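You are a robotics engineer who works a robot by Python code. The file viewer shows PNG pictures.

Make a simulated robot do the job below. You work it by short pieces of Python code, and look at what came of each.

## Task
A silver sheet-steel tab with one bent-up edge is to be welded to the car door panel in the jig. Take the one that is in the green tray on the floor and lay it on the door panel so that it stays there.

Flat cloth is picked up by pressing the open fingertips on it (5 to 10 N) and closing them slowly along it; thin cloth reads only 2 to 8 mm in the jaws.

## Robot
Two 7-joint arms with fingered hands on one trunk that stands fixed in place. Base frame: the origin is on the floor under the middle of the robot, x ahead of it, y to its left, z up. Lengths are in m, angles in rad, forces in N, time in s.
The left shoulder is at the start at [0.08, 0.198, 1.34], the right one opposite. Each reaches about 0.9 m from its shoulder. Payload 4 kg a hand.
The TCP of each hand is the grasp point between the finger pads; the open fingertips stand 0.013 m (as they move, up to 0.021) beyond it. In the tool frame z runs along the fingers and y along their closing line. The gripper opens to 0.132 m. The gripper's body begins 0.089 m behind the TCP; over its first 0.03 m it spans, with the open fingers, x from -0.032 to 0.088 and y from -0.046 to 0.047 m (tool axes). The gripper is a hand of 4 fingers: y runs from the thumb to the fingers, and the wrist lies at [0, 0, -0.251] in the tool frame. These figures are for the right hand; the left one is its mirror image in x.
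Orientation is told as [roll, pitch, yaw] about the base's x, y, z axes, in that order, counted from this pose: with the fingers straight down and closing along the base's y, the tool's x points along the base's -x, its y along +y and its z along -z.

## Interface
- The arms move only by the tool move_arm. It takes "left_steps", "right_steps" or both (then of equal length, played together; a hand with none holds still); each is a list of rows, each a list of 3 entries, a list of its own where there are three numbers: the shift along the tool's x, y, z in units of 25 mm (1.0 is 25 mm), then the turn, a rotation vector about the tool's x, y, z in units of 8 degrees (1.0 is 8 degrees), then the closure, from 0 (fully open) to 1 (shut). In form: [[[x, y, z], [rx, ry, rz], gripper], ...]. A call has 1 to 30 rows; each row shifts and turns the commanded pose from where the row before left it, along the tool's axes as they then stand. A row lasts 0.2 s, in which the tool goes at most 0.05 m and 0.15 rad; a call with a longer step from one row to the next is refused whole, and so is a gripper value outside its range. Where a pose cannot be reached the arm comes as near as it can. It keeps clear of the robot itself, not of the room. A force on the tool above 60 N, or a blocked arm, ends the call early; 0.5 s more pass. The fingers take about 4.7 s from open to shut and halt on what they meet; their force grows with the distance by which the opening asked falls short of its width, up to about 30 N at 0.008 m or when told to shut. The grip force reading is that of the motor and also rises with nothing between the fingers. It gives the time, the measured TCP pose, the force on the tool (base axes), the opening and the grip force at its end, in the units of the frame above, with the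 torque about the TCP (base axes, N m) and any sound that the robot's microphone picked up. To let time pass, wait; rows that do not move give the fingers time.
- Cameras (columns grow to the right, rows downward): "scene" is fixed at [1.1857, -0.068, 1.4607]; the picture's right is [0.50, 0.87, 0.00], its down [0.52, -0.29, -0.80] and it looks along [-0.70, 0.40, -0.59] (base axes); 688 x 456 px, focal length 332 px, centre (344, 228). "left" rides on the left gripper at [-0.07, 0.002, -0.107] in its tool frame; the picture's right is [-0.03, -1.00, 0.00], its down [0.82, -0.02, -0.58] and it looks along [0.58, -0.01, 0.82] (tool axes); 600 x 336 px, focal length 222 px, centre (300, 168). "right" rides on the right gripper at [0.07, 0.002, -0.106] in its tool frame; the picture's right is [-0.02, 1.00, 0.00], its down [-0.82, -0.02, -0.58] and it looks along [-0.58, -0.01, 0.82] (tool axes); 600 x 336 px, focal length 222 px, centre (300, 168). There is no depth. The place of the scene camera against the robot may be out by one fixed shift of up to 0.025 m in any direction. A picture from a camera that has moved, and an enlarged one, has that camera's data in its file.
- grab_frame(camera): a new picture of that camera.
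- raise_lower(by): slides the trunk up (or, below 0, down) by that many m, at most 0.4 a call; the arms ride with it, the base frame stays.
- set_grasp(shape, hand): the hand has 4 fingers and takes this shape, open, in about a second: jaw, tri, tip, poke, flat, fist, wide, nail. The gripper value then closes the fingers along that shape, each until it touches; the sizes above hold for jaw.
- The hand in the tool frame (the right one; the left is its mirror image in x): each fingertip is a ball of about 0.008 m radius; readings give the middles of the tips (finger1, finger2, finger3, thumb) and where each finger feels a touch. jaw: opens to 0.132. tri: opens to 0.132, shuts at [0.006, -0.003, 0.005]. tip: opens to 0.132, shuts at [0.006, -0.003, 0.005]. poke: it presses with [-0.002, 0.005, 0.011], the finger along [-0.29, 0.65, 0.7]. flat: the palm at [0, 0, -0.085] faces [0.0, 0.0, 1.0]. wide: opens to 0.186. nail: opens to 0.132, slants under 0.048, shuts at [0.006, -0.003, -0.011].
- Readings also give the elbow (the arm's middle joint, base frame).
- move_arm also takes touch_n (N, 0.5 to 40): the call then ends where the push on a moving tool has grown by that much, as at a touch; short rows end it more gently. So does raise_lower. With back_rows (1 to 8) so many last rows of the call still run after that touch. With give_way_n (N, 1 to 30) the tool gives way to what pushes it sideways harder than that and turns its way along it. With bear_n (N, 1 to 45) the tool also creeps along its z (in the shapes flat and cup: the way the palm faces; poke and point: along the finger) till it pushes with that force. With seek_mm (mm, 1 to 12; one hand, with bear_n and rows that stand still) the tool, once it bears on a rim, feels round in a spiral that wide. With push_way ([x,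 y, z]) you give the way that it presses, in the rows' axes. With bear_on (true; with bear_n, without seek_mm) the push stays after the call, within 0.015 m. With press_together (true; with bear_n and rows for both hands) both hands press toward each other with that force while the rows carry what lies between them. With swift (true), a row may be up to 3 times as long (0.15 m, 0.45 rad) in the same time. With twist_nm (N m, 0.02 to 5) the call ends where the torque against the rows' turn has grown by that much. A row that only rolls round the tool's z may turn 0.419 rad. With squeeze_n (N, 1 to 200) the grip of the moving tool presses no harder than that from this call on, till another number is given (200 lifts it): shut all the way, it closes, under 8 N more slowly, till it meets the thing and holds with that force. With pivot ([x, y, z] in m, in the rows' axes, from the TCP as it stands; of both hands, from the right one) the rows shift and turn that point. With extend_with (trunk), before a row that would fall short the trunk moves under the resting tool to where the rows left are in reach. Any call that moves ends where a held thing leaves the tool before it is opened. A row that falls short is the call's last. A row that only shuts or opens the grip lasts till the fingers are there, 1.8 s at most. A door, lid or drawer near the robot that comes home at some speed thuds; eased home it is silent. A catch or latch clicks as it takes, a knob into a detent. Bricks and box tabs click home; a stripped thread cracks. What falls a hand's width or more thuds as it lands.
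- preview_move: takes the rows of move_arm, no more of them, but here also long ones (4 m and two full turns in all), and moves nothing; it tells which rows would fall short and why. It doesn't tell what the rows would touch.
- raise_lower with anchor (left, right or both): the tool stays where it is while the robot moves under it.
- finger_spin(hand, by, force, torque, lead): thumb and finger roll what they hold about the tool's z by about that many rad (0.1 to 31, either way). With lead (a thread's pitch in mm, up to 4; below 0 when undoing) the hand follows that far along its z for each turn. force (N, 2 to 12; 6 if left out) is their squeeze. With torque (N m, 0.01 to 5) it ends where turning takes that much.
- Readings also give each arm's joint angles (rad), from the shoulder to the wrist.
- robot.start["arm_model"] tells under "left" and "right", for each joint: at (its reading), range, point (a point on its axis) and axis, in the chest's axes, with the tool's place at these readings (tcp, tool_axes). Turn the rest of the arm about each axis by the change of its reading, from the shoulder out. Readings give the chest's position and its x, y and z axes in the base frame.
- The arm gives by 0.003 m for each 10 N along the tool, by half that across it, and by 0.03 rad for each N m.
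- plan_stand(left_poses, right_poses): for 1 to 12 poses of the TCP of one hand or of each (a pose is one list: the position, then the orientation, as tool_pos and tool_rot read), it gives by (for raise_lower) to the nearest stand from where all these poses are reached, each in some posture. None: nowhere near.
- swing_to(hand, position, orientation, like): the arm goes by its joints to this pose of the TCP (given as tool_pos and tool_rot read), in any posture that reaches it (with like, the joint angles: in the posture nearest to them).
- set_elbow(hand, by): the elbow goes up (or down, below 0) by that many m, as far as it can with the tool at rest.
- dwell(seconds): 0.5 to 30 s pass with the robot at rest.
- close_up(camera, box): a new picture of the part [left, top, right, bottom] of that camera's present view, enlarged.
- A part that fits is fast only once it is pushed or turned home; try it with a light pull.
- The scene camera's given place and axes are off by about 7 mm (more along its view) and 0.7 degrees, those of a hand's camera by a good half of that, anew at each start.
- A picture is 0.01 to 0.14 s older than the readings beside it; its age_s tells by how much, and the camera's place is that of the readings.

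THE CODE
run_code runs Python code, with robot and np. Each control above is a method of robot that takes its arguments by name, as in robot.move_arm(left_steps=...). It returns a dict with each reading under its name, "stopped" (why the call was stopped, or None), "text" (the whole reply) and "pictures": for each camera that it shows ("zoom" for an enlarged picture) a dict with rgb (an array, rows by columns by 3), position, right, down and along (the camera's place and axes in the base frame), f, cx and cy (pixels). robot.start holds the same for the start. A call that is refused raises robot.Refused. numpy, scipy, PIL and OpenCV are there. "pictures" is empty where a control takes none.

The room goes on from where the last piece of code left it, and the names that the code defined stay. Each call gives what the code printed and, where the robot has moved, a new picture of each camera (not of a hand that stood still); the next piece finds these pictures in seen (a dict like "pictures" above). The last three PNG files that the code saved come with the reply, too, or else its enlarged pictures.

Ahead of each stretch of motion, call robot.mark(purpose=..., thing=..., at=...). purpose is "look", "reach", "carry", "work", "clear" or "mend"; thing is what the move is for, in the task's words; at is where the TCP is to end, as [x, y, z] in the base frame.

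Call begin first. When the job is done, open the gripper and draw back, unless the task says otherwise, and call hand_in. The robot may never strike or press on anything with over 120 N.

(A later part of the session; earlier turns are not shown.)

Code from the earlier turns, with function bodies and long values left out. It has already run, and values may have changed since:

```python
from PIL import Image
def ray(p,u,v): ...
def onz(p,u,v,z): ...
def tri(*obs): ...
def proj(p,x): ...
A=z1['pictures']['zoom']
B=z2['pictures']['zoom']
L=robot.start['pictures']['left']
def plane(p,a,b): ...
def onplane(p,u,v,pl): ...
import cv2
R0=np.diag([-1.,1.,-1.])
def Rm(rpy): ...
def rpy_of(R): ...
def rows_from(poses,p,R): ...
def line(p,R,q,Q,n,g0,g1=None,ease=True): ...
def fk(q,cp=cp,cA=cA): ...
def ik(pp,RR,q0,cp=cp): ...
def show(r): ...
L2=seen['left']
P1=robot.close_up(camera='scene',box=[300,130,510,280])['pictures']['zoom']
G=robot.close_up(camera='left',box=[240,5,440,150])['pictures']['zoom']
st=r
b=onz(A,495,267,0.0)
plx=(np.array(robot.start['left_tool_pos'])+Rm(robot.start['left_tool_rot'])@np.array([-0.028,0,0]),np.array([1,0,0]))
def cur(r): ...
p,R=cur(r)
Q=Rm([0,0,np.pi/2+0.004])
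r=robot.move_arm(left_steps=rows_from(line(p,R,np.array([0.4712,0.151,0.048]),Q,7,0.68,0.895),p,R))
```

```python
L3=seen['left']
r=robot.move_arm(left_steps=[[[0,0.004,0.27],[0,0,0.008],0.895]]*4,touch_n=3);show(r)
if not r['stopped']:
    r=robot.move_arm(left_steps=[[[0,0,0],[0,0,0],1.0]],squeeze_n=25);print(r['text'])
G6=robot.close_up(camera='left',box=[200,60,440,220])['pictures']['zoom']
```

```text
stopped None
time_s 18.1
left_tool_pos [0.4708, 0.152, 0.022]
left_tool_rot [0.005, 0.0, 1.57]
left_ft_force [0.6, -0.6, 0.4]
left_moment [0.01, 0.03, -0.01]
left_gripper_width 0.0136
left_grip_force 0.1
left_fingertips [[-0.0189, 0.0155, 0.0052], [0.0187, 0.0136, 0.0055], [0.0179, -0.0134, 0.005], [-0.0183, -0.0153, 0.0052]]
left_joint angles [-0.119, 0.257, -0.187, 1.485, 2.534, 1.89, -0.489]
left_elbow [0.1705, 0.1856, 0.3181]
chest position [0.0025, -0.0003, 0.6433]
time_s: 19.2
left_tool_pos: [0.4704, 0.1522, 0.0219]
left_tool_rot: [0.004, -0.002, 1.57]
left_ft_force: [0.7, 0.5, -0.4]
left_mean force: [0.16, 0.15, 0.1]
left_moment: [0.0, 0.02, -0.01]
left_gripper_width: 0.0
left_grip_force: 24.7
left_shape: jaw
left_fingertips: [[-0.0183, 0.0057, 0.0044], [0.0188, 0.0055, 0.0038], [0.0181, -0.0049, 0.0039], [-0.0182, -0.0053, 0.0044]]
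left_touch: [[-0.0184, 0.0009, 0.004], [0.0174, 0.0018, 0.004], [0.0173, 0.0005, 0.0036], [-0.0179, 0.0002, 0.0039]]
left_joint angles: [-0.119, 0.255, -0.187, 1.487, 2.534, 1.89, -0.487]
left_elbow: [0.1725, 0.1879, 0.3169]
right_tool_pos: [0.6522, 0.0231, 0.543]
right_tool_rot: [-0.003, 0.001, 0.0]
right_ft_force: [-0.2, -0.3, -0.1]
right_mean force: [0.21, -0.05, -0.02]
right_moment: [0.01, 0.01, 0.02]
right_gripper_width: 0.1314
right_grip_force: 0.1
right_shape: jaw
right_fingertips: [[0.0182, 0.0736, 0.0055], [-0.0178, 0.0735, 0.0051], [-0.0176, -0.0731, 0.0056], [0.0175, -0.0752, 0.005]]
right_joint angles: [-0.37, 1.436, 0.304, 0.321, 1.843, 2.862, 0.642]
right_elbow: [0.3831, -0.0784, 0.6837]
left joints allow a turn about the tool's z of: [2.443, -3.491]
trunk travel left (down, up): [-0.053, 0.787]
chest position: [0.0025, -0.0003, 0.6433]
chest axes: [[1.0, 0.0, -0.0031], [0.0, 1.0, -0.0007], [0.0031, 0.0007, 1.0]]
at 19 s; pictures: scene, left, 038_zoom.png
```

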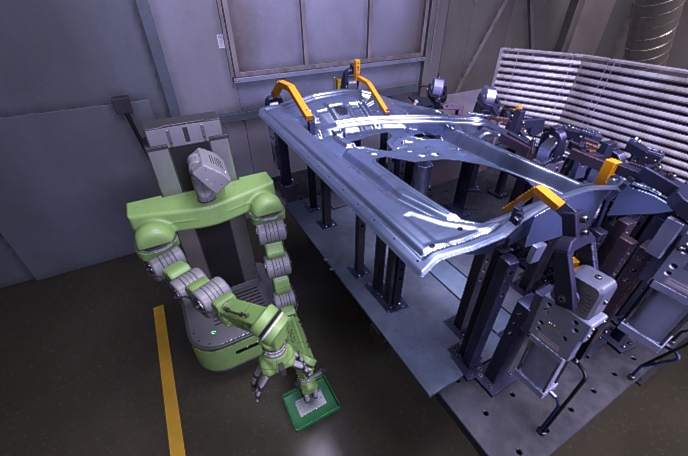

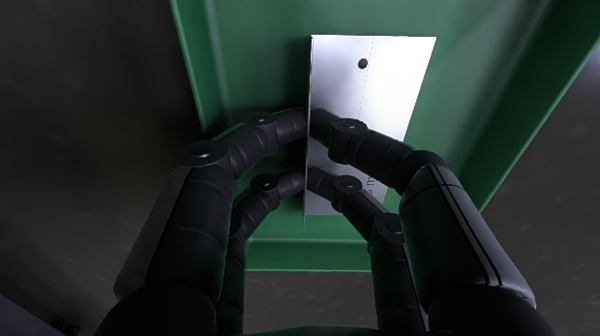

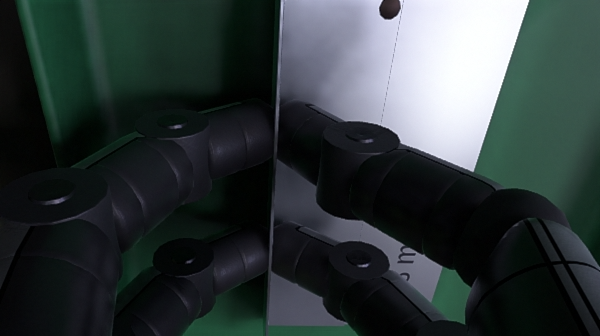

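```python
L4=seen['left'];r_grasp=r
p,R=cur(r)
robot.mark(purpose='carry',thing='sheet-steel tab',at=[0.475,0.152,0.16])
ps=[(p+np.array([0,0,dz]),R,1.0) for dz in [0.004,0.012,0.026,0.046,0.07,0.095,0.12,0.138]]
r=robot.move_arm(left_steps=rows_from(ps,p,R));show(r)
```

```text
stopped None
time_s 21.3
left_tool_pos [0.4717, 0.1511, 0.1591]
left_tool_rot [-0.002, 0.001, 1.572]
left_ft_force [0.2, -0.8, -0.7]
left_moment [0.01, 0.02, 0.0]
left_gripper_width 0.0
left_grip_force 24.3
left_fingertips [[-0.0183, 0.0057, 0.0044], [0.0186, 0.0051, 0.004], [0.0181, -0.0049, 0.0039], [-0.0182, -0.0053, 0.0044]]
left_joint angles [-0.119, 0.164, 0.054, 1.772, 2.056, 2.627, -0.967]
left_elbow [0.177, 0.185, 0.3202]
chest position [0.0025, -0.0003, 0.6433]
left_touch [[-0.0187, 0.0016, 0.0033], [0.0178, 0.0008, 0.004], [0.0173, -0.0006, 0.0034], [-0.018, 0.0003, 0.0041]]
at 21 s; pictures: scene, left
```

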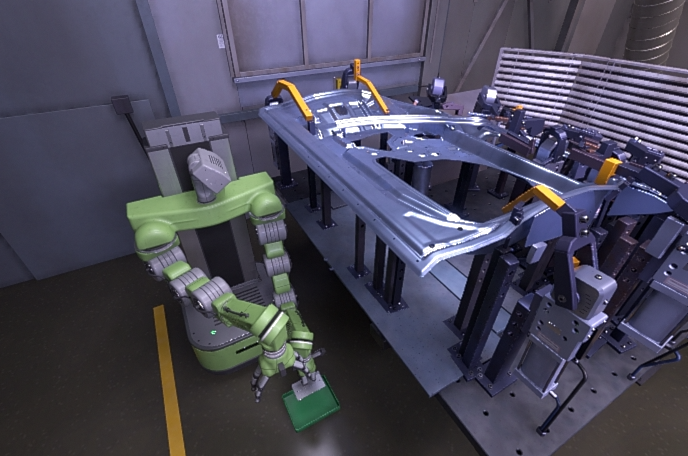

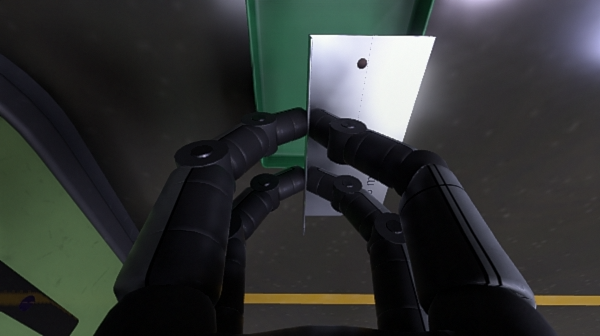

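```python
L5=seen['left']
for uv in [(260,210),(300,240),(200,165),(420,300),(349,333)]:
    print(uv,onz(P1,*uv,1.0),onz(P1,*uv,1.02))
for cz in [1.34,1.42]:
  for yaw in [0,np.pi/2,np.pi]:
    c=np.array([0.005,0,cz]);q=np.array(r['left_joint angles'])
    p0=np.array([0.472,0.151,0.159+cz-0.643]);Ra=Rm([0,0,np.pi/2]);Rb=Rm([0,0,(np.pi/2+yaw)/2]);Rc=Rm([0,0,yaw])
    p1=np.array([0.6,0.17,1.12]);p2=np.array([0.6,0.42,1.13]);p3=np.array([0.6,0.42,1.03])
    print(cz,yaw)
    for pp,RR,g in line(p0,Ra,p1,Rb,3,1)+line(p1,Rb,p2,Rc,2,1)+line(p2,Rc,p3,Rc,1,1):
        q,e=ik(pp,RR,q,c);print(q,round(e,4),fk(q,c)[2][3])
P2=robot.close_up(camera='scene',box=[340,150,455,226])['pictures']['zoom']
P3=robot.close_up(camera='scene',box=[290,110,405,186])['pictures']['zoom']
P4=robot.close_up(camera='scene',box=[370,115,485,191])['pictures']['zoom']
```

```text
(260, 210) [0.5755 0.3833 1.    ] [0.602  0.3637 1.02  ]
(300, 240) [0.6316 0.3851 1.    ] [0.6556 0.3655 1.02  ]
(200, 165) [0.4811 0.3802 1.    ] [0.5117 0.3607 1.02  ]
(420, 300) [0.7455 0.415  1.    ] [0.7646 0.394  1.02  ]
(349, 333) [0.7507 0.3422 1.    ] [0.7696 0.3244 1.02  ]
1.34 0
[-0.0929  0.0317  0.7157  1.3136  1.8447  2.8623 -1.4371] 0.0003 [0.2249 0.183  1.0736]
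[-0.067   0.1533  1.2472  0.6605  1.8447  2.8623 -1.783 ] 0.0002 [0.2765 0.1834 1.1812]
[-0.0513  0.4779  1.2913  0.2916  1.8447  2.8623 -2.0313] 0.0001 [0.3141 0.1845 1.2594]
[ 0.1866  0.5458  1.307   0.1615  1.989   2.704  -2.5176] 0.0001 [0.314  0.2408 1.2779]
[ 0.4053  0.785   1.0853  0.0679  2.1421  2.5194 -2.9759] 0.0001 [0.3264 0.3025 1.3053]
[ 0.4053  0.5964  0.9778  0.2563  2.2917  2.3134 -2.8264] 0.0001 [0.3205 0.3    1.2378]
1.34 1.5707963267948966
[-0.0929  0.0317  0.7157  1.3136  1.8447  2.8623 -1.2044] 0.0003 [0.2249 0.183  1.0736]
[-0.067   0.1533  1.2471  0.6605  1.8447  2.8623 -1.2303] 0.0002 [0.2765 0.1834 1.1812]
[-0.0513  0.478   1.2912  0.2917  1.8447  2.8623 -1.2459] 0.0001 [0.3141 0.1845 1.2594]
[ 0.1866  0.5392  1.2634  0.2402  1.9091  2.7932 -1.4195] 0.0 [0.3168 0.2414 1.2697]
[ 0.4052  0.7639  1.0024  0.2347  2.0208  2.6674 -1.5264] 0.0001 [0.3313 0.3046 1.2868]
[ 0.4053  0.6007  0.8432  0.4584  2.1979  2.4461 -1.3494] 0.0001 [0.3241 0.3015 1.2161]
1.34 3.141592653589793
[-0.0928  0.0317  0.7157  1.3136  1.8447  2.8623 -0.9717] 0.0003 [0.2249 0.183  1.0736]
[-0.0669  0.1534  1.2471  0.6605  1.8447  2.8623 -0.6777] 0.0002 [0.2765 0.1834 1.1812]
[-0.0513  0.478   1.2912  0.2917  1.8447  2.8623 -0.4606] 0.0001 [0.3142 0.1845 1.2594]
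[ 0.1866  0.5371  1.2334  0.2903  1.8447  2.8623 -0.3059] 0.0 [0.3188 0.2418 1.2645]
[ 0.4052  0.7619  0.9092  0.3834  1.869   2.8365 -0.1074] 0.0001 [0.3364 0.3068 1.2713]
[0.4053 0.6332 0.6797 0.6541 2.0906 2.5839 0.1142] 0.0001 [0.3286 0.3034 1.1968]
1.42 0
[-0.0929  0.1508  0.4124  1.4928  1.8642  2.8416 -1.4176] 0.0003 [0.2244 0.1831 1.1314]
[-0.067   0.1987  0.8618  1.0005  1.8447  2.8623 -1.783 ] 0.0002 [0.2765 0.1834 1.2049]
[-0.0513  0.3842  0.9488  0.7263  1.8508  2.8559 -2.0253] 0.0001 [0.314  0.1845 1.2599]
[ 0.1866  0.4125  1.0103  0.5941  1.9823  2.7117 -2.5243] 0.0001 [0.3142 0.2409 1.2771]
[ 0.4053  0.6237  0.8644  0.4484  2.145   2.5157 -2.973 ] 0.0001 [0.3263 0.3024 1.3058]
[ 0.4053  0.5678  0.6471  0.5631  2.3497  2.2244 -2.7684] 0.0001 [0.3188 0.2992 1.2538]
1.42 1.5707963267948966
[-0.0929  0.1657  0.3822  1.5131  1.8447  2.8623 -1.2044] 0.0002 [0.2249 0.183  1.1299]
[-0.067   0.1987  0.8617  1.0006  1.8447  2.8623 -1.2303] 0.0002 [0.2765 0.1834 1.2049]
[-0.0513  0.3854  0.9446  0.7309  1.8447  2.8623 -1.2459] 0.0001 [0.3142 0.1845 1.2595]
[ 0.1866  0.4284  0.9428  0.6724  1.9062  2.7964 -1.4224] 0.0 [0.3169 0.2414 1.2694]
[ 0.4052  0.6473  0.7333  0.6102  2.0432  2.6411 -1.504 ] 0.0001 [0.3305 0.3042 1.2898]
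[ 0.4053  0.6069  0.498   0.7217  2.2963  2.3066 -1.251 ] 0.0001 [0.3204 0.2999 1.239 ]
1.42 3.141592653589793
[-0.0928  0.1657  0.3822  1.5131  1.8447  2.8623 -0.9717] 0.0002 [0.2249 0.183  1.1299]
[-0.0669  0.1987  0.8617  1.0006  1.8447  2.8623 -0.6777] 0.0002 [0.2765 0.1834 1.2049]
[-0.0513  0.3855  0.9445  0.7309  1.8447  2.8623 -0.4606] 0.0001 [0.3142 0.1845 1.2595]
[ 0.1866  0.441   0.8964  0.7233  1.8447  2.8623 -0.3059] 0.0 [0.3188 0.2418 1.2645]
[ 0.4053  0.6837  0.5997  0.7516  1.9328  2.7671 -0.0436] 0.0001 [0.3345 0.3059 1.2769]
[0.4053 0.6571 0.35   0.8561 2.2516 2.3717 0.2751] 0.0001 [0.322  0.3006 1.2279]
at 21 s; pictures: 042_zoom.png, 043_zoom.png, 044_zoom.png
```

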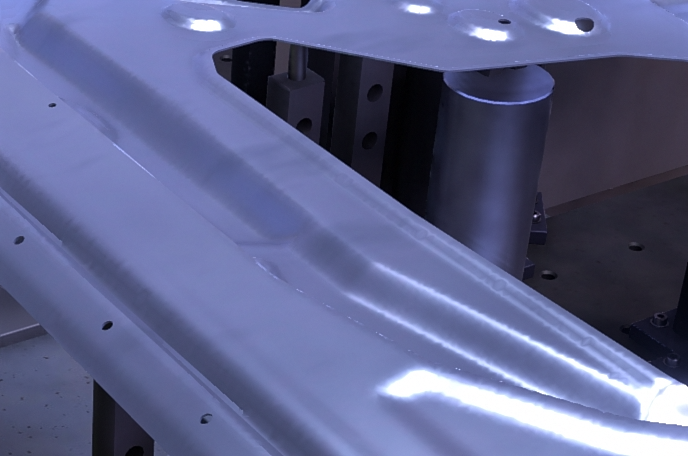

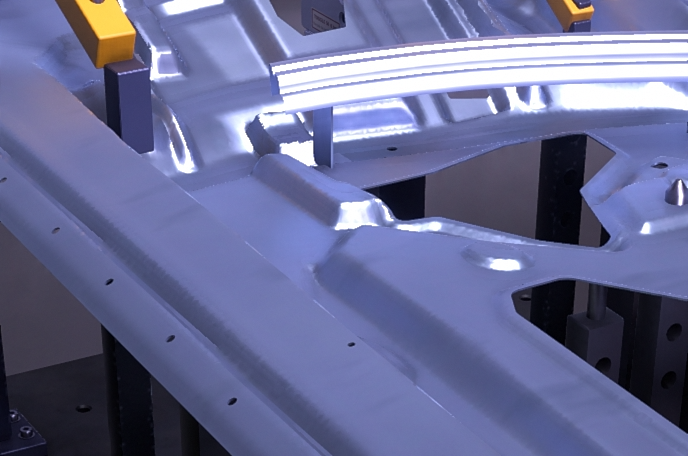

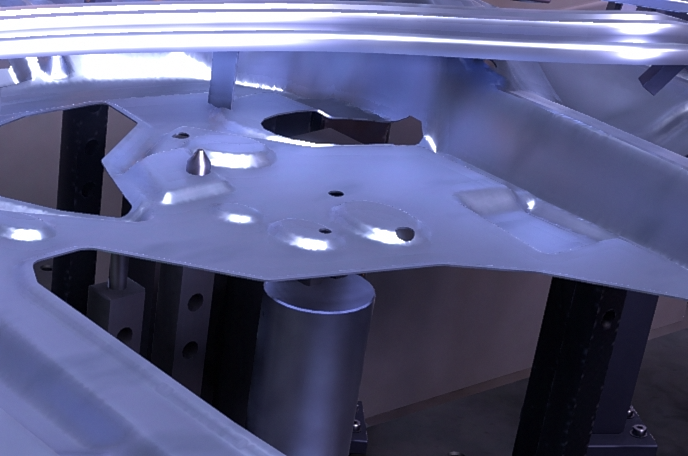

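```python
robot.mark(purpose='carry',thing='sheet-steel tab',at=[0.472,0.151,0.93])
r=robot.raise_lower(by=0.4);show(r)
if not r['stopped']:
    Ra1=robot.grab_frame(camera='right')['pictures']['right']
    r=robot.raise_lower(by=0.37);show(r)
    Rb1=robot.close_up(camera='right',box=[370,60,600,250])['pictures']['zoom']
```

```text
stopped None
time_s 26.8
left_tool_pos [0.4705, 0.1516, 0.5575]
left_tool_rot [0.0, -0.001, 1.572]
left_ft_force [-0.2, 1.2, -0.7]
left_moment [0.02, 0.0, -0.01]
left_gripper_width 0.0
left_grip_force 25.0
left_fingertips [[-0.0183, 0.0057, 0.0044], [0.0186, 0.0051, 0.004], [0.0181, -0.0049, 0.0039], [-0.019, -0.0041, 0.0038]]
left_joint angles [-0.119, 0.152, 0.072, 1.766, 2.047, 2.635, -0.974]
left_elbow [0.176, 0.1867, 0.7211]
chest position [0.0027, 0.0004, 1.0413]
left_touch [[-0.0185, 0.0007, 0.0042], [0.0182, 0.0009, 0.0037], [0.0176, 0.0007, 0.0032], [-0.0175, -0.0005, 0.004]]
stopped None
time_s 32.4
left_tool_pos [0.4728, 0.1522, 0.9287]
left_tool_rot [0.0, 0.001, 1.572]
left_ft_force [-0.3, -0.2, -1.5]
left_moment [0.04, 0.03, -0.01]
left_gripper_width 0.0
left_grip_force 24.9
left_fingertips [[-0.0183, 0.0057, 0.0044], [0.0186, 0.0051, 0.004], [0.0181, -0.0049, 0.0039], [-0.019, -0.0041, 0.0038]]
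left_joint angles [-0.119, 0.147, 0.082, 1.758, 2.059, 2.623, -0.963]
left_elbow [0.1782, 0.1852, 1.0935]
chest position [0.0037, 0.0021, 1.4129]
left_touch [[-0.0179, 0.0009, 0.0043], [0.018, 0.0011, 0.0045], [0.0178, 0.0003, 0.0035], [-0.0181, 0.0001, 0.0041]]
at 32 s; pictures: scene, right, left, 048_zoom.png
```

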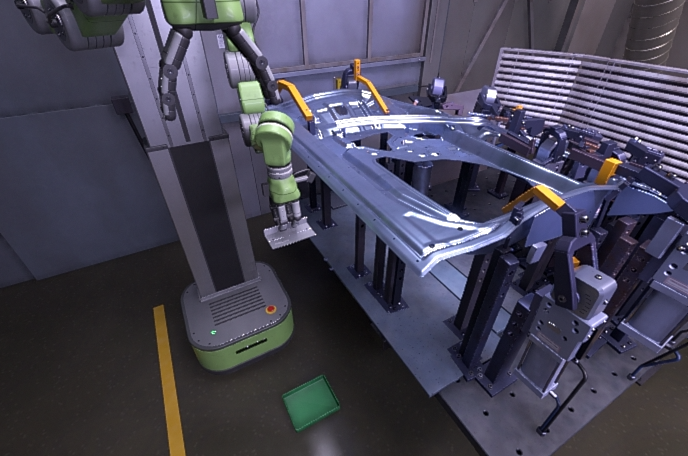

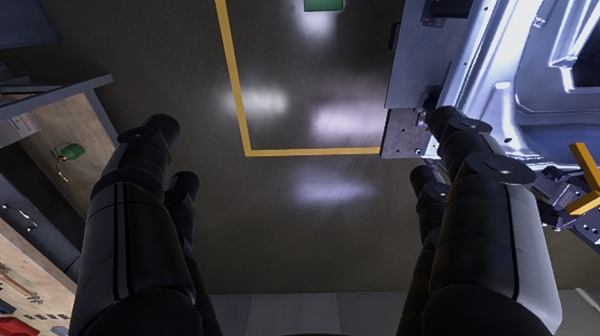

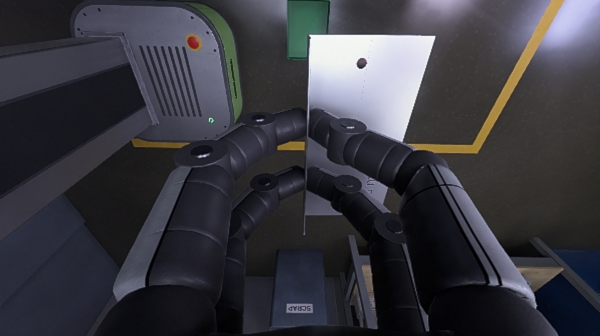

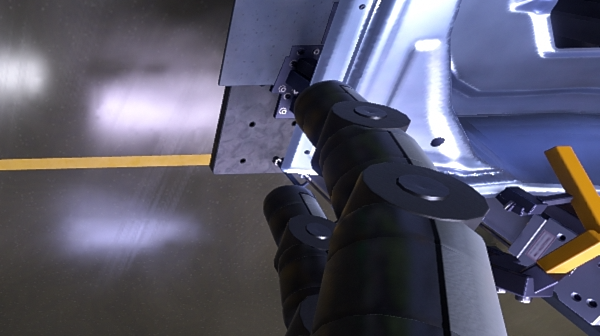

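```python
Rt=seen['right'];S3=seen['scene']
Rc1=robot.close_up(camera='right',box=[420,0,600,100])['pictures']['zoom']
Rc2=robot.close_up(camera='right',box=[420,70,600,170])['pictures']['zoom']
T1=robot.close_up(camera='scene',box=[235,180,350,256])['pictures']['zoom']
print({k:v for k,v in Rc1.items() if k!='rgb'})
```

```text
{'position': array([0.5848, 0.0273, 1.4192]), 'right': array([ 0.0243,  0.9997, -0.0011]), 'down': array([ 0.8182, -0.0192,  0.5746]), 'along': array([ 0.5745, -0.0149, -0.8185]), 'f': 741.8, 'cx': -400.0, 'cy': 560.0, 'age_s': 0.046}
at 32 s; pictures: 050_zoom.png, 051_zoom.png, 052_zoom.png
```

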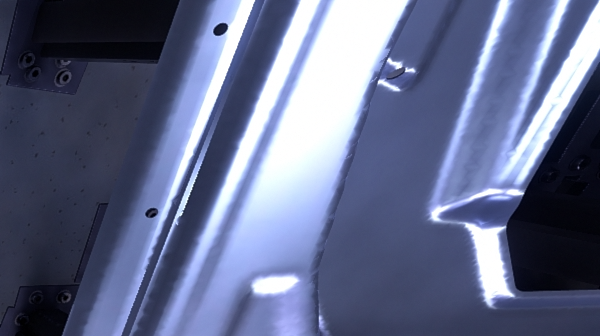

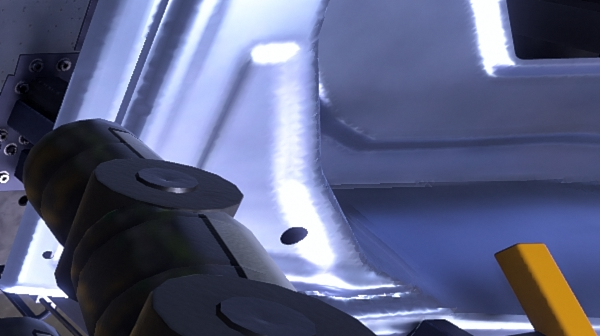

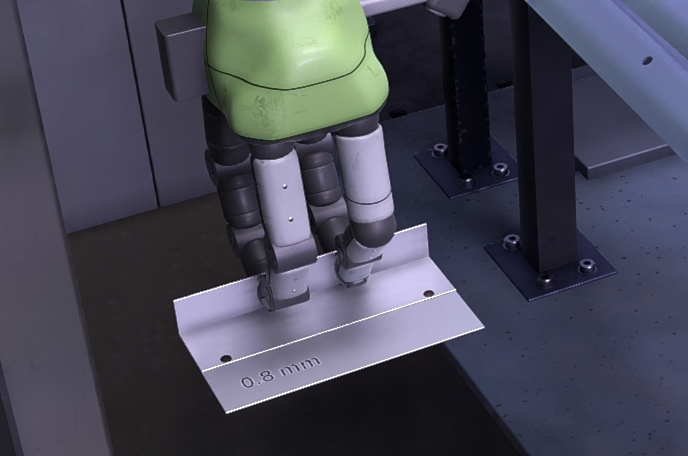

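```python
print('holeA',tri((Rc1,220,29),(P1,201,226)))
print('holeB',tri((Rc1,152,213),(P1,251,273)))
print('bighole',tri((Rc2,293,236),(P1,511,300)))
print('holeD',tri((Rc2,48,255),(P1,382,398)))
print('bump tip',tri((Rc1,262,284),(P2,400,385)))
print('little',tri((Rc1,396,73),(P2,265,268)))
# window edge
pl=plane(P2,(300,140),(527,280))
for uv in [(600,55),(560,122),(525,187)]: print('win',onplane(Rc1,*uv,pl))
pl=plane(P2,(115,140),(330,310))
for uv in [(415,0),(385,65),(360,130),(335,200)]: print('ridge inner',onplane(Rc1,*uv,pl))
pl=plane(P2,(0,150),(340,456))
for uv in [(330,0),(260,140),(200,270)]: print('ridge outer',onplane(Rc1,*uv,pl))
p,R=cur(r)
for t in [(-0.06,0,0.017),(0.06,0,0.017),(-0.06,-0.06,0.017),(0.06,-0.06,0.017),(-0.06,0,-0.003),(0.06,0,-0.003)]:
    print(t,np.array(proj(T1,p+R@np.array(t))),np.array(proj(seen['left'],p+R@np.array(t))))
Image.fromarray(Ra1['rgb']).resize((1200,672),Image.BICUBIC).save('ra1.png')
```

```text
holeA (array([0.5884, 0.3104, 1.01  ]), [0.004700093490296134, 0.004700093490296102])
holeB (array([0.6646, 0.3096, 1.0097]), [0.003819349075757727, 0.0038193490757574646])
bighole (array([0.8053, 0.4391, 1.0262]), [0.0036240658622600677, 0.003624065862259904])
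holeD (array([0.8249, 0.3077, 1.0076]), [0.002299203983359574, 0.0022992039833593407])
bump tip (array([0.6988, 0.3756, 1.0213]), [0.005939370965772495, 0.00593937096577248])
little (array([0.6058, 0.3799, 1.0282]), [0.002190771761230012, 0.002190771761229983])
win [0.5993 0.4161 1.0693]
win [0.6217 0.4144 1.0714]
win [0.6465 0.4235 1.0653]
ridge inner [0.5813 0.2637 1.1493]
ridge inner [0.5972 0.2688 1.144 ]
ridge inner [0.6166 0.2867 1.1262]
ridge inner [0.6441 0.317  1.0961]
ridge outer [0.5787 0.3376 1.0238]
ridge outer [0.6277 0.3135 1.0492]
ridge outer [0.6813 0.3091 1.052 ]
(-0.06, 0, 0.017) [415.9029 270.9713] [306.4221  33.8041]
(0.06, 0, 0.017) [170.06   349.2509] [300.0209 211.5366]
(-0.06, -0.06, 0.017) [471.2828 338.8411] [431.5762  37.4968]
(0.06, -0.06, 0.017) [216.4229 424.8614] [375.9493 212.9142]
(-0.06, 0, -0.003) [412.908 236.116] [307.5721  37.9822]
(0.06, 0, -0.003) [163.5709 313.5386] [300.0098 232.2045]
at 32 s; pictures: ra1.png
```

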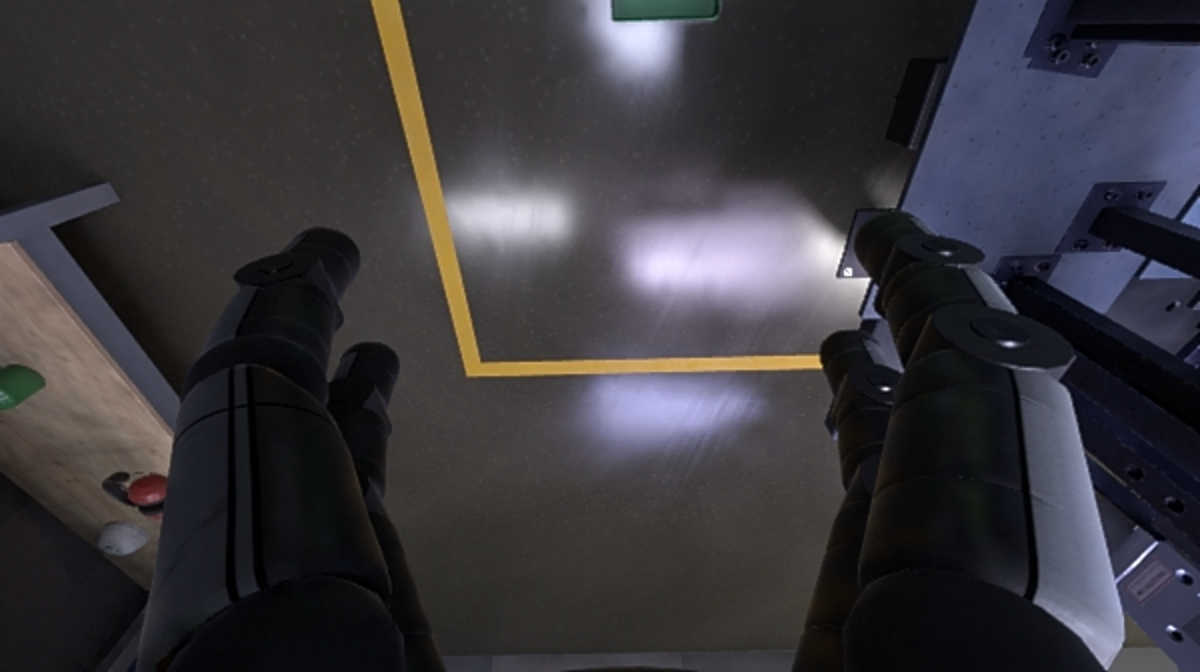

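```python
P5=robot.close_up(camera='scene',box=[395,180,505,253])['pictures']['zoom']
Rc3=robot.close_up(camera='right',box=[490,30,600,140])['pictures']['zoom']
def ortho(pic,z,x0=0.3,x1=0.95,y0=0.25,y1=0.8,s=1500):
    ys=y1-np.arange(int((y1-y0)*s))/s;xs=x0+np.arange(int((x1-x0)*s))/s
    X,Y=np.meshgrid(xs,ys);d=np.stack([X,Y,np.full_like(X,z)],-1)-pic['position']
    zz=d@pic['along'];u=pic['cx']+pic['f']*(d@pic['right'])/zz;v=pic['cy']+pic['f']*(d@pic['down'])/zz
    u[zz<=0]=-10
    return cv2.remap(np.ascontiguousarray(pic['rgb']),u.astype(np.float32)-.5,v.astype(np.float32)-.5,cv2.INTER_CUBIC)
print(tri((Rc1,525,190),(P1,502,258)))
print(tri((Rc1,487,193),(P2,655,390)))
for z in [0.93,0.96]:
    print(z,[onz(Rc2,*uv,z) for uv in [(325,20),(325,110),(370,145),(600,140),(470,0),(490,75),(600,75),(335,185),(600,185)]])
    print(z,[onz(Rc1,*uv,z) for uv in [(418,0),(497,0),(340,200),(435,213)]])
```

```text
(array([0.673 , 0.5853, 0.9318]), [0.007522922333394543, 0.007522922333394525])
(array([0.6726, 0.5545, 0.9409]), [0.008020799897382034, 0.008020799897382])
0.93 [array([0.7043, 0.4758, 0.93  ]), array([0.7619, 0.5063, 0.93  ]), array([0.7873, 0.5502, 0.93  ]), array([0.7874, 0.705 , 0.93  ]), array([0.6947, 0.5585, 0.93  ]), array([0.7411, 0.6009, 0.93  ]), array([0.7428, 0.6722, 0.93  ]), array([0.8166, 0.5423, 0.93  ]), array([0.8211, 0.7297, 0.93  ])]
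0.93 [array([0.5784, 0.4574, 0.93  ]), array([0.5794, 0.4989, 0.93  ]), array([0.6746, 0.469 , 0.93  ]), array([0.6833, 0.5304, 0.93  ])]
0.96 [array([0.697 , 0.4483, 0.96  ]), array([0.751 , 0.4769, 0.96  ]), array([0.7748, 0.5181, 0.96  ]), array([0.775 , 0.6634, 0.96  ]), array([0.6879, 0.5259, 0.96  ]), array([0.7315, 0.5657, 0.96  ]), array([0.7331, 0.6327, 0.96  ]), array([0.8024, 0.5107, 0.96  ]), array([0.8066, 0.6867, 0.96  ])]
0.96 [array([0.5788, 0.431 , 0.96  ]), array([0.5797, 0.47  , 0.96  ]), array([0.6691, 0.4419, 0.96  ]), array([0.6772, 0.4995, 0.96  ])]
at 32 s; pictures: 053_zoom.png, 054_zoom.png
```

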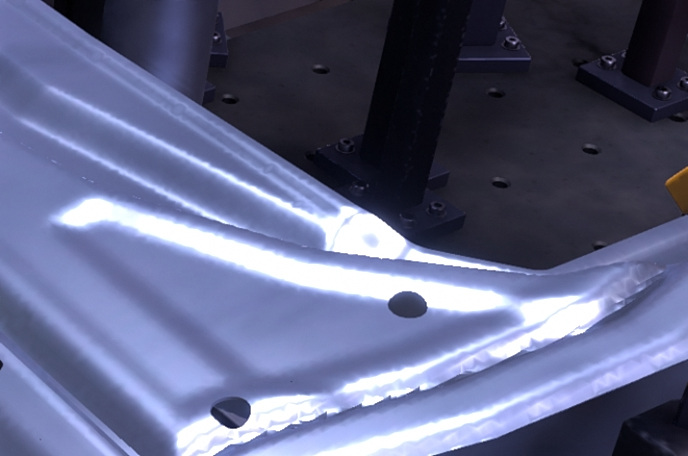

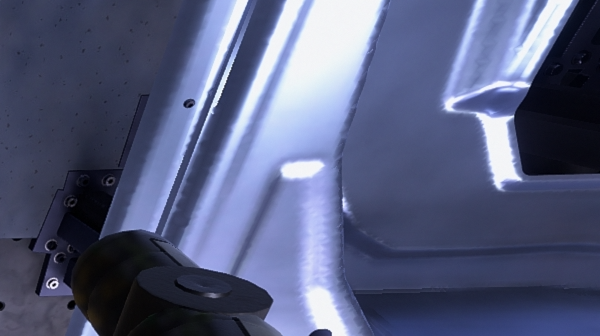

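```python
def bez(P,t):
    P=[np.array(x,float) for x in P]
    while len(P)>1: P=[a*(1-t)+b*t for a,b in zip(P[:-1],P[1:])]
    return P[0]
p,R=cur(r)
ctrl=[p,[0.51,0.14,1.14],[0.50,0.22,1.14],[0.66,0.38,1.12]]
n=22;ps=[]
tabpts=np.array([(-0.06,0,0.018),(0.06,0,0.018),(-0.06,-0.06,0.018),(0.06,-0.06,0.018),(-0.09,0,-0.09),(0.03,0.07,-0.04),(-0.03,0.07,-0.04)])
for i in range(1,n+1):
    t=i/n;s=0.4*t+0.6*(3*t*t-2*t**3)
    ps.append((bez(ctrl,s),Rm([0,0,np.pi/2+(np.radians(12)-np.pi/2)*s]),1.0))
q=np.array(r['left_joint angles']);c=np.array(r['chest position'])
for pp,RR,g in ps:
    w=pp+tabpts@RR.T
    cl=min(np.hypot(max(0.283-a[1],0),max(a[2]-1.035,0)) for a in w)
    q,e=ik(pp,RR,q,c)
    print(pp,round(cl,3),round(np.hypot(pp[0]-0.636,pp[1]-0.1),3),q,round(e,3))
print(robot.preview_move(left_steps=rows_from(ps,p,R))['text'])
```

```text
[0.4752 0.1515 0.9422] 0.042 0.169 [-0.1185  0.1596  0.1237  1.7277  1.9971  2.6948 -1.056 ] 0.0
[0.4781 0.1511 0.959 ] 0.044 0.166 [-0.1188  0.1292  0.2335  1.6848  1.8936  2.8101 -1.1981] 0.0
[0.4814 0.1511 0.9781] 0.054 0.163 [-0.1178  0.0281  0.4936  1.5392  1.8447  2.8623 -1.2951] 0.0
[0.485  0.1519 0.9984] 0.068 0.16 [-0.1148 -0.0643  0.7469  1.3783  1.8447  2.8623 -1.3527] 0.0
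[0.4887 0.1539 1.019 ] 0.071 0.157 [-0.109  -0.1249  0.9468  1.239   1.8447  2.8623 -1.4195] 0.0
[0.4927 0.1573 1.039 ] 0.068 0.154 [-0.0998 -0.1624  1.1095  1.1138  1.8447  2.8623 -1.4951] 0.0
[0.497  0.1623 1.0577] 0.065 0.152 [-0.0869 -0.1805  1.2406  1.0007  1.8447  2.8623 -1.5791] 0.0
[0.5016 0.1692 1.0745] 0.063 0.151 [-0.0698 -0.1814  1.3427  0.8995  1.8447  2.8623 -1.671 ] 0.0
[0.5069 0.178  1.0892] 0.064 0.151 [-0.0484 -0.1667  1.417   0.8104  1.8452  2.8618 -1.7693] 0.0
[0.5131 0.1888 1.1014] 0.066 0.152 [-0.023  -0.1391  1.4683  0.7294  1.8536  2.8529 -1.8658] 0.0
[0.5203 0.2015 1.1111] 0.068 0.154 [ 0.0061 -0.0987  1.4959  0.6573  1.8689  2.8366 -1.9599] 0.0
[0.5289 0.216  1.1184] 0.069 0.158 [ 0.0382 -0.046   1.4998  0.5946  1.8905  2.8133 -2.0506] 0.0
[0.5388 0.2321 1.1235] 0.071 0.164 [ 0.0722  0.0184  1.4803  0.5412  1.9181  2.7834 -2.1364] 0.0
[0.5502 0.2495 1.1266] 0.074 0.172 [ 0.107   0.0939  1.4383  0.4964  1.9513  2.7466 -2.2155] 0.0
[0.5631 0.2678 1.128 ] 0.075 0.183 [ 0.1414  0.1796  1.375   0.4593  1.99    2.703  -2.2861] 0.0
[0.5772 0.2867 1.1283] 0.075 0.196 [ 0.1743  0.2744  1.2925  0.4283  2.0335  2.6525 -2.3464] 0.0
[0.5921 0.3055 1.1275] 0.075 0.21 [ 0.2047  0.3769  1.1933  0.4018  2.0813  2.5954 -2.3956] 0.0
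[0.6075 0.3238 1.1262] 0.073 0.226 [ 0.2318  0.4856  1.0804  0.3782  2.1319  2.5324 -2.433 ] 0.0
[0.6228 0.341  1.1245] 0.072 0.241 [ 0.2553  0.5984  0.9572  0.3562  2.1838  2.465  -2.4592] 0.0
[0.6371 0.3564 1.1228] 0.07 0.256 [ 0.2749  0.7124  0.8281  0.3355  2.2348  2.3954 -2.4749] 0.0
[0.6498 0.3697 1.1213] 0.068 0.27 [ 0.2904  0.8232  0.6987  0.3165  2.2824  2.3271 -2.4817] 0.0
[0.66 0.38 1.12] 0.067 0.281 [ 0.3019  0.9238  0.5785  0.3004  2.3234  2.2654 -2.4818] 0.0
every row is in reach
left fingertips at the last pose, as now bent (base frame): [[0.674, 0.389, 1.116], [0.639, 0.38, 1.116], [0.641, 0.37, 1.116], [0.676, 0.379, 1.116]]
at 32 s; pictures: scene
```

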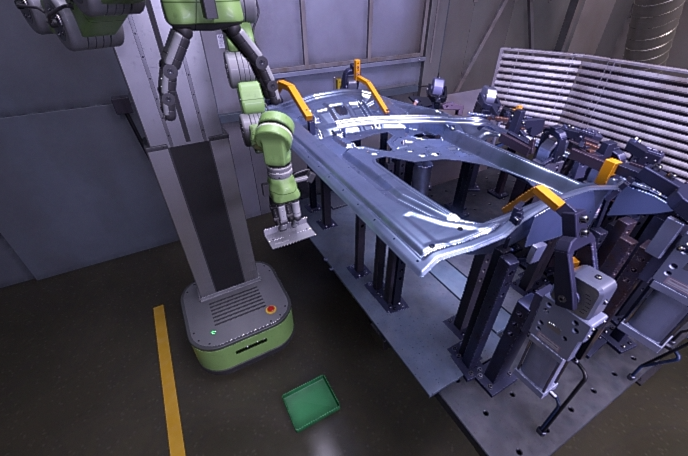

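```python
robot.mark(purpose='carry',thing='sheet-steel tab to the door panel',at=[0.66,0.38,1.12])
r=robot.move_arm(left_steps=rows_from(ps,p,R));show(r)
L6=robot.grab_frame(camera='left')['pictures']['left']
Image.fromarray(L6['rgb']).resize((1500,840),Image.BICUBIC).save('l6.png')
```

```text
stopped None
time_s 37.2
left_tool_pos [0.6587, 0.3811, 1.1201]
left_tool_rot [-0.003, 0.002, 0.209]
left_ft_force [-0.6, 0.3, -2.0]
left_moment [0.01, 0.01, 0.01]
left_gripper_width 0.0
left_grip_force 24.6
left_fingertips [[-0.0183, 0.0057, 0.0044], [0.0186, 0.0051, 0.004], [0.0181, -0.0049, 0.0039], [-0.019, -0.0041, 0.0038]]
left_joint angles [0.307, 0.871, 0.677, 0.272, 2.307, 2.29, -2.501]
left_elbow [0.363, 0.2885, 1.3354]
chest position [0.0062, 0.0016, 1.4101]
left_touch [[-0.0182, 0.0007, 0.0039], [0.0186, 0.0015, 0.0032], [0.0177, -0.0002, 0.0041], [-0.0181, 0.0, 0.0035]]
at 37 s; pictures: scene, left, l6.png
```

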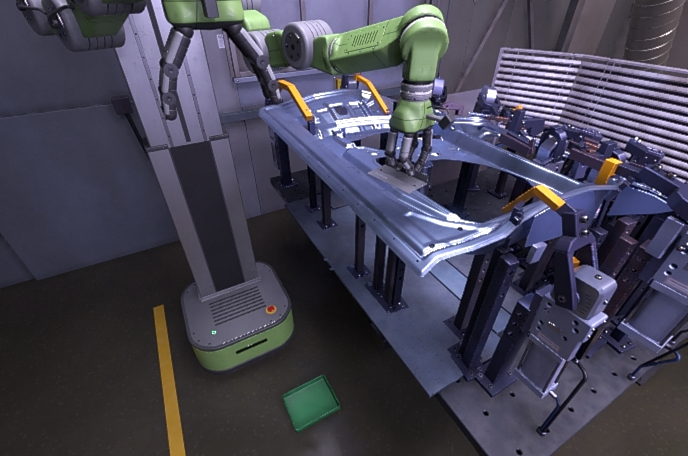

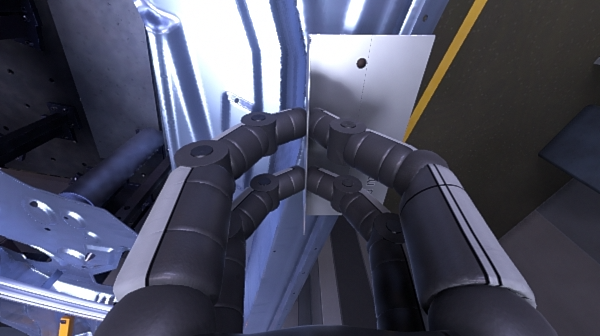

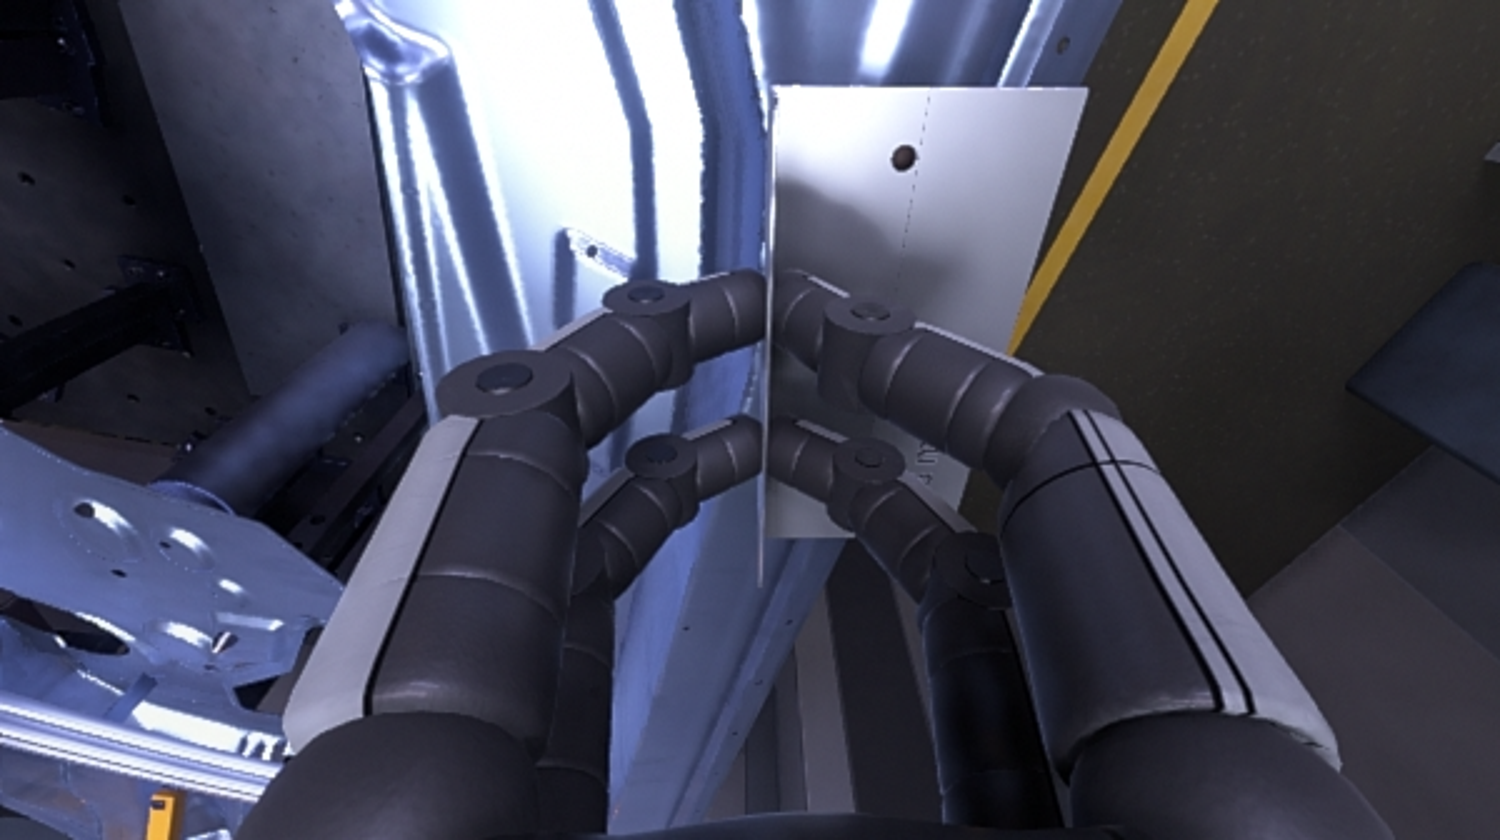

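```python
H1=robot.close_up(camera='left',box=[120,0,330,150])['pictures']['zoom']
Rd=robot.close_up(camera='right',box=[420,0,600,100])['pictures']['zoom']
k=2.5
print('rim hole',tri((L6,1063/k,45/k),(P1,311,329)))
print('small ridge hole',tri((L6,686/k,628/k),(P2,52,105)))
print('little',tri((L6,592/k,251/k),(Rc1,396,73)))
print('knob corner',tri((L6,447/k,50/k),(Rc1,435,214)))
print('win corner',tri((L6,364/k,68/k),(Rc1,525,190)),tri((L6,364/k,68/k),(P5,357,207)))
print('plate hole',tri((L6,86/k,511/k),(P4,404,234)))
print('plate hole2',tri((L6,165/k,545/k),(P4,325,231)))
print('plate hole3',tri((L6,119/k,573/k),(P4,336,193)))
print('pin',tri((L6,220/k,640/k),(P4,199,163)))
for uv in [(590,0),(632,125),(635,260),(612,0),(652,125),(678,0),(703,110),(700,260),(450,45),(530,330)]:
    print(uv,onz(L6,uv[0]/k,uv[1]/k,0.94))
for uv in [(745,0),(765,130),(750,400),(660,620)]:
    print(uv,onz(L6,uv[0]/k,uv[1]/k,1.02))
```

```text
rim hole (array([0.7476, 0.3037, 1.0185]), [0.0036032794532067365, 0.003603279453206751])
small ridge hole (array([0.454 , 0.367 , 1.0426]), [0.0015200089956056765, 0.0015200089956055119])
little (array([0.6123, 0.4554, 0.9381]), [0.002611265128240507, 0.0026112651282404267])
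knob corner (array([0.6852, 0.5246, 0.9338]), [0.0028298951902808282, 0.0028298951902808065])
win corner (array([0.6714, 0.5551, 0.9457]), [0.0035294414815926615, 0.0035294414815925305]) (array([0.6805, 0.5504, 0.9595]), [0.006227554367935576, 0.006227554367935497])
plate hole (array([0.4623, 0.6809, 1.0216]), [0.00973168369814951, 0.009731683698149458])
plate hole2 (array([0.4679, 0.6245, 1.039 ]), [0.0059637674982390065, 0.005963767498239056])
plate hole3 (array([0.4852, 0.6128, 1.0683]), [0.004959478180679957, 0.004959478180679907])
pin (array([0.3565, 0.637 , 1.0288]), [0.0013733485739953527, 0.0013733485739954986])
(590, 0) [0.7201 0.462  0.94  ]
(632, 125) [0.6784 0.44   0.94  ]
(635, 260) [0.6159 0.4313 0.94  ]
(612, 0) [0.7222 0.4532 0.94  ]
(652, 125) [0.6806 0.4311 0.94  ]
(678, 0) [0.7285 0.4269 0.94  ]
(703, 110) [0.692  0.4096 0.94  ]
(700, 260) [0.6238 0.3982 0.94  ]
(450, 45) [0.6907 0.5188 0.94  ]
(530, 330) [0.5618 0.4841 0.94  ]
(745, 0) [0.7327 0.3992 1.02  ]
(765, 130) [0.7009 0.3849 1.02  ]
(750, 400) [0.5959 0.3647 1.02  ]
(660, 620) [0.4276 0.3805 1.02  ]
at 37 s; pictures: 060_zoom.png, 061_zoom.png
```

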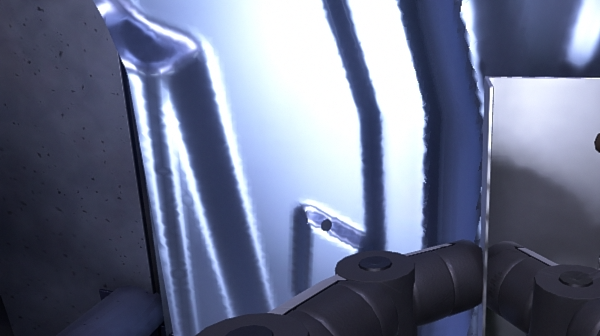

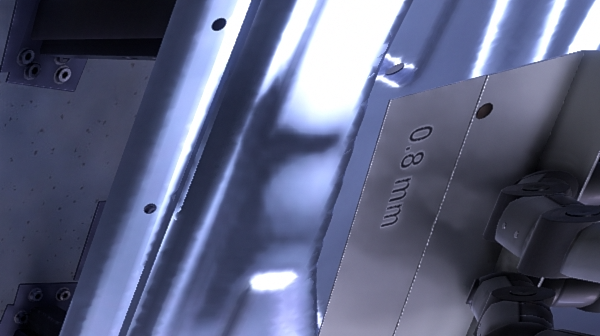

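```python
r6=r
T2=robot.close_up(camera='scene',box=[345,135,460,211])['pictures']['zoom']
Re=robot.close_up(camera='right',box=[500,10,600,66])['pictures']['zoom']
H2=robot.close_up(camera='left',box=[0,165,200,290])['pictures']['zoom']
```

```text
at 37 s; pictures: 062_zoom.png, 063_zoom.png, 064_zoom.png
```

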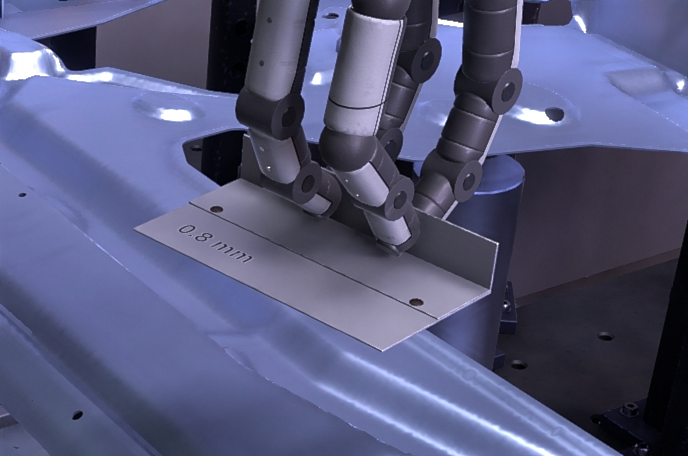

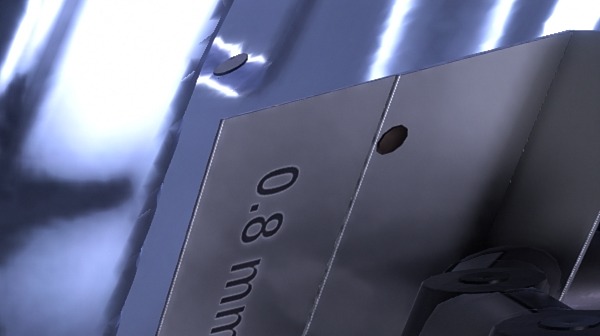

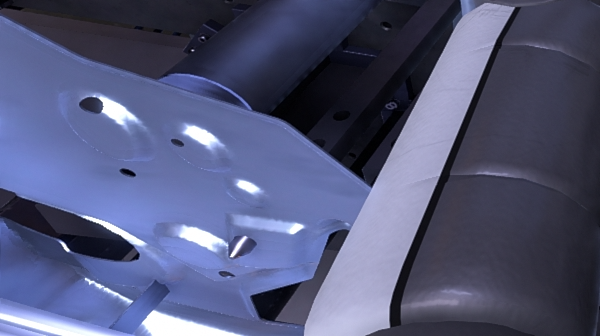

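```python
H3=robot.close_up(camera='left',box=[220,205,380,310])['pictures']['zoom']
H4=robot.close_up(camera='left',box=[290,0,460,90])['pictures']['zoom']
Rf=robot.close_up(camera='right',box=[410,60,590,160])['pictures']['zoom']
```

```text
at 37 s; pictures: 065_zoom.png, 066_zoom.png, 067_zoom.png
```

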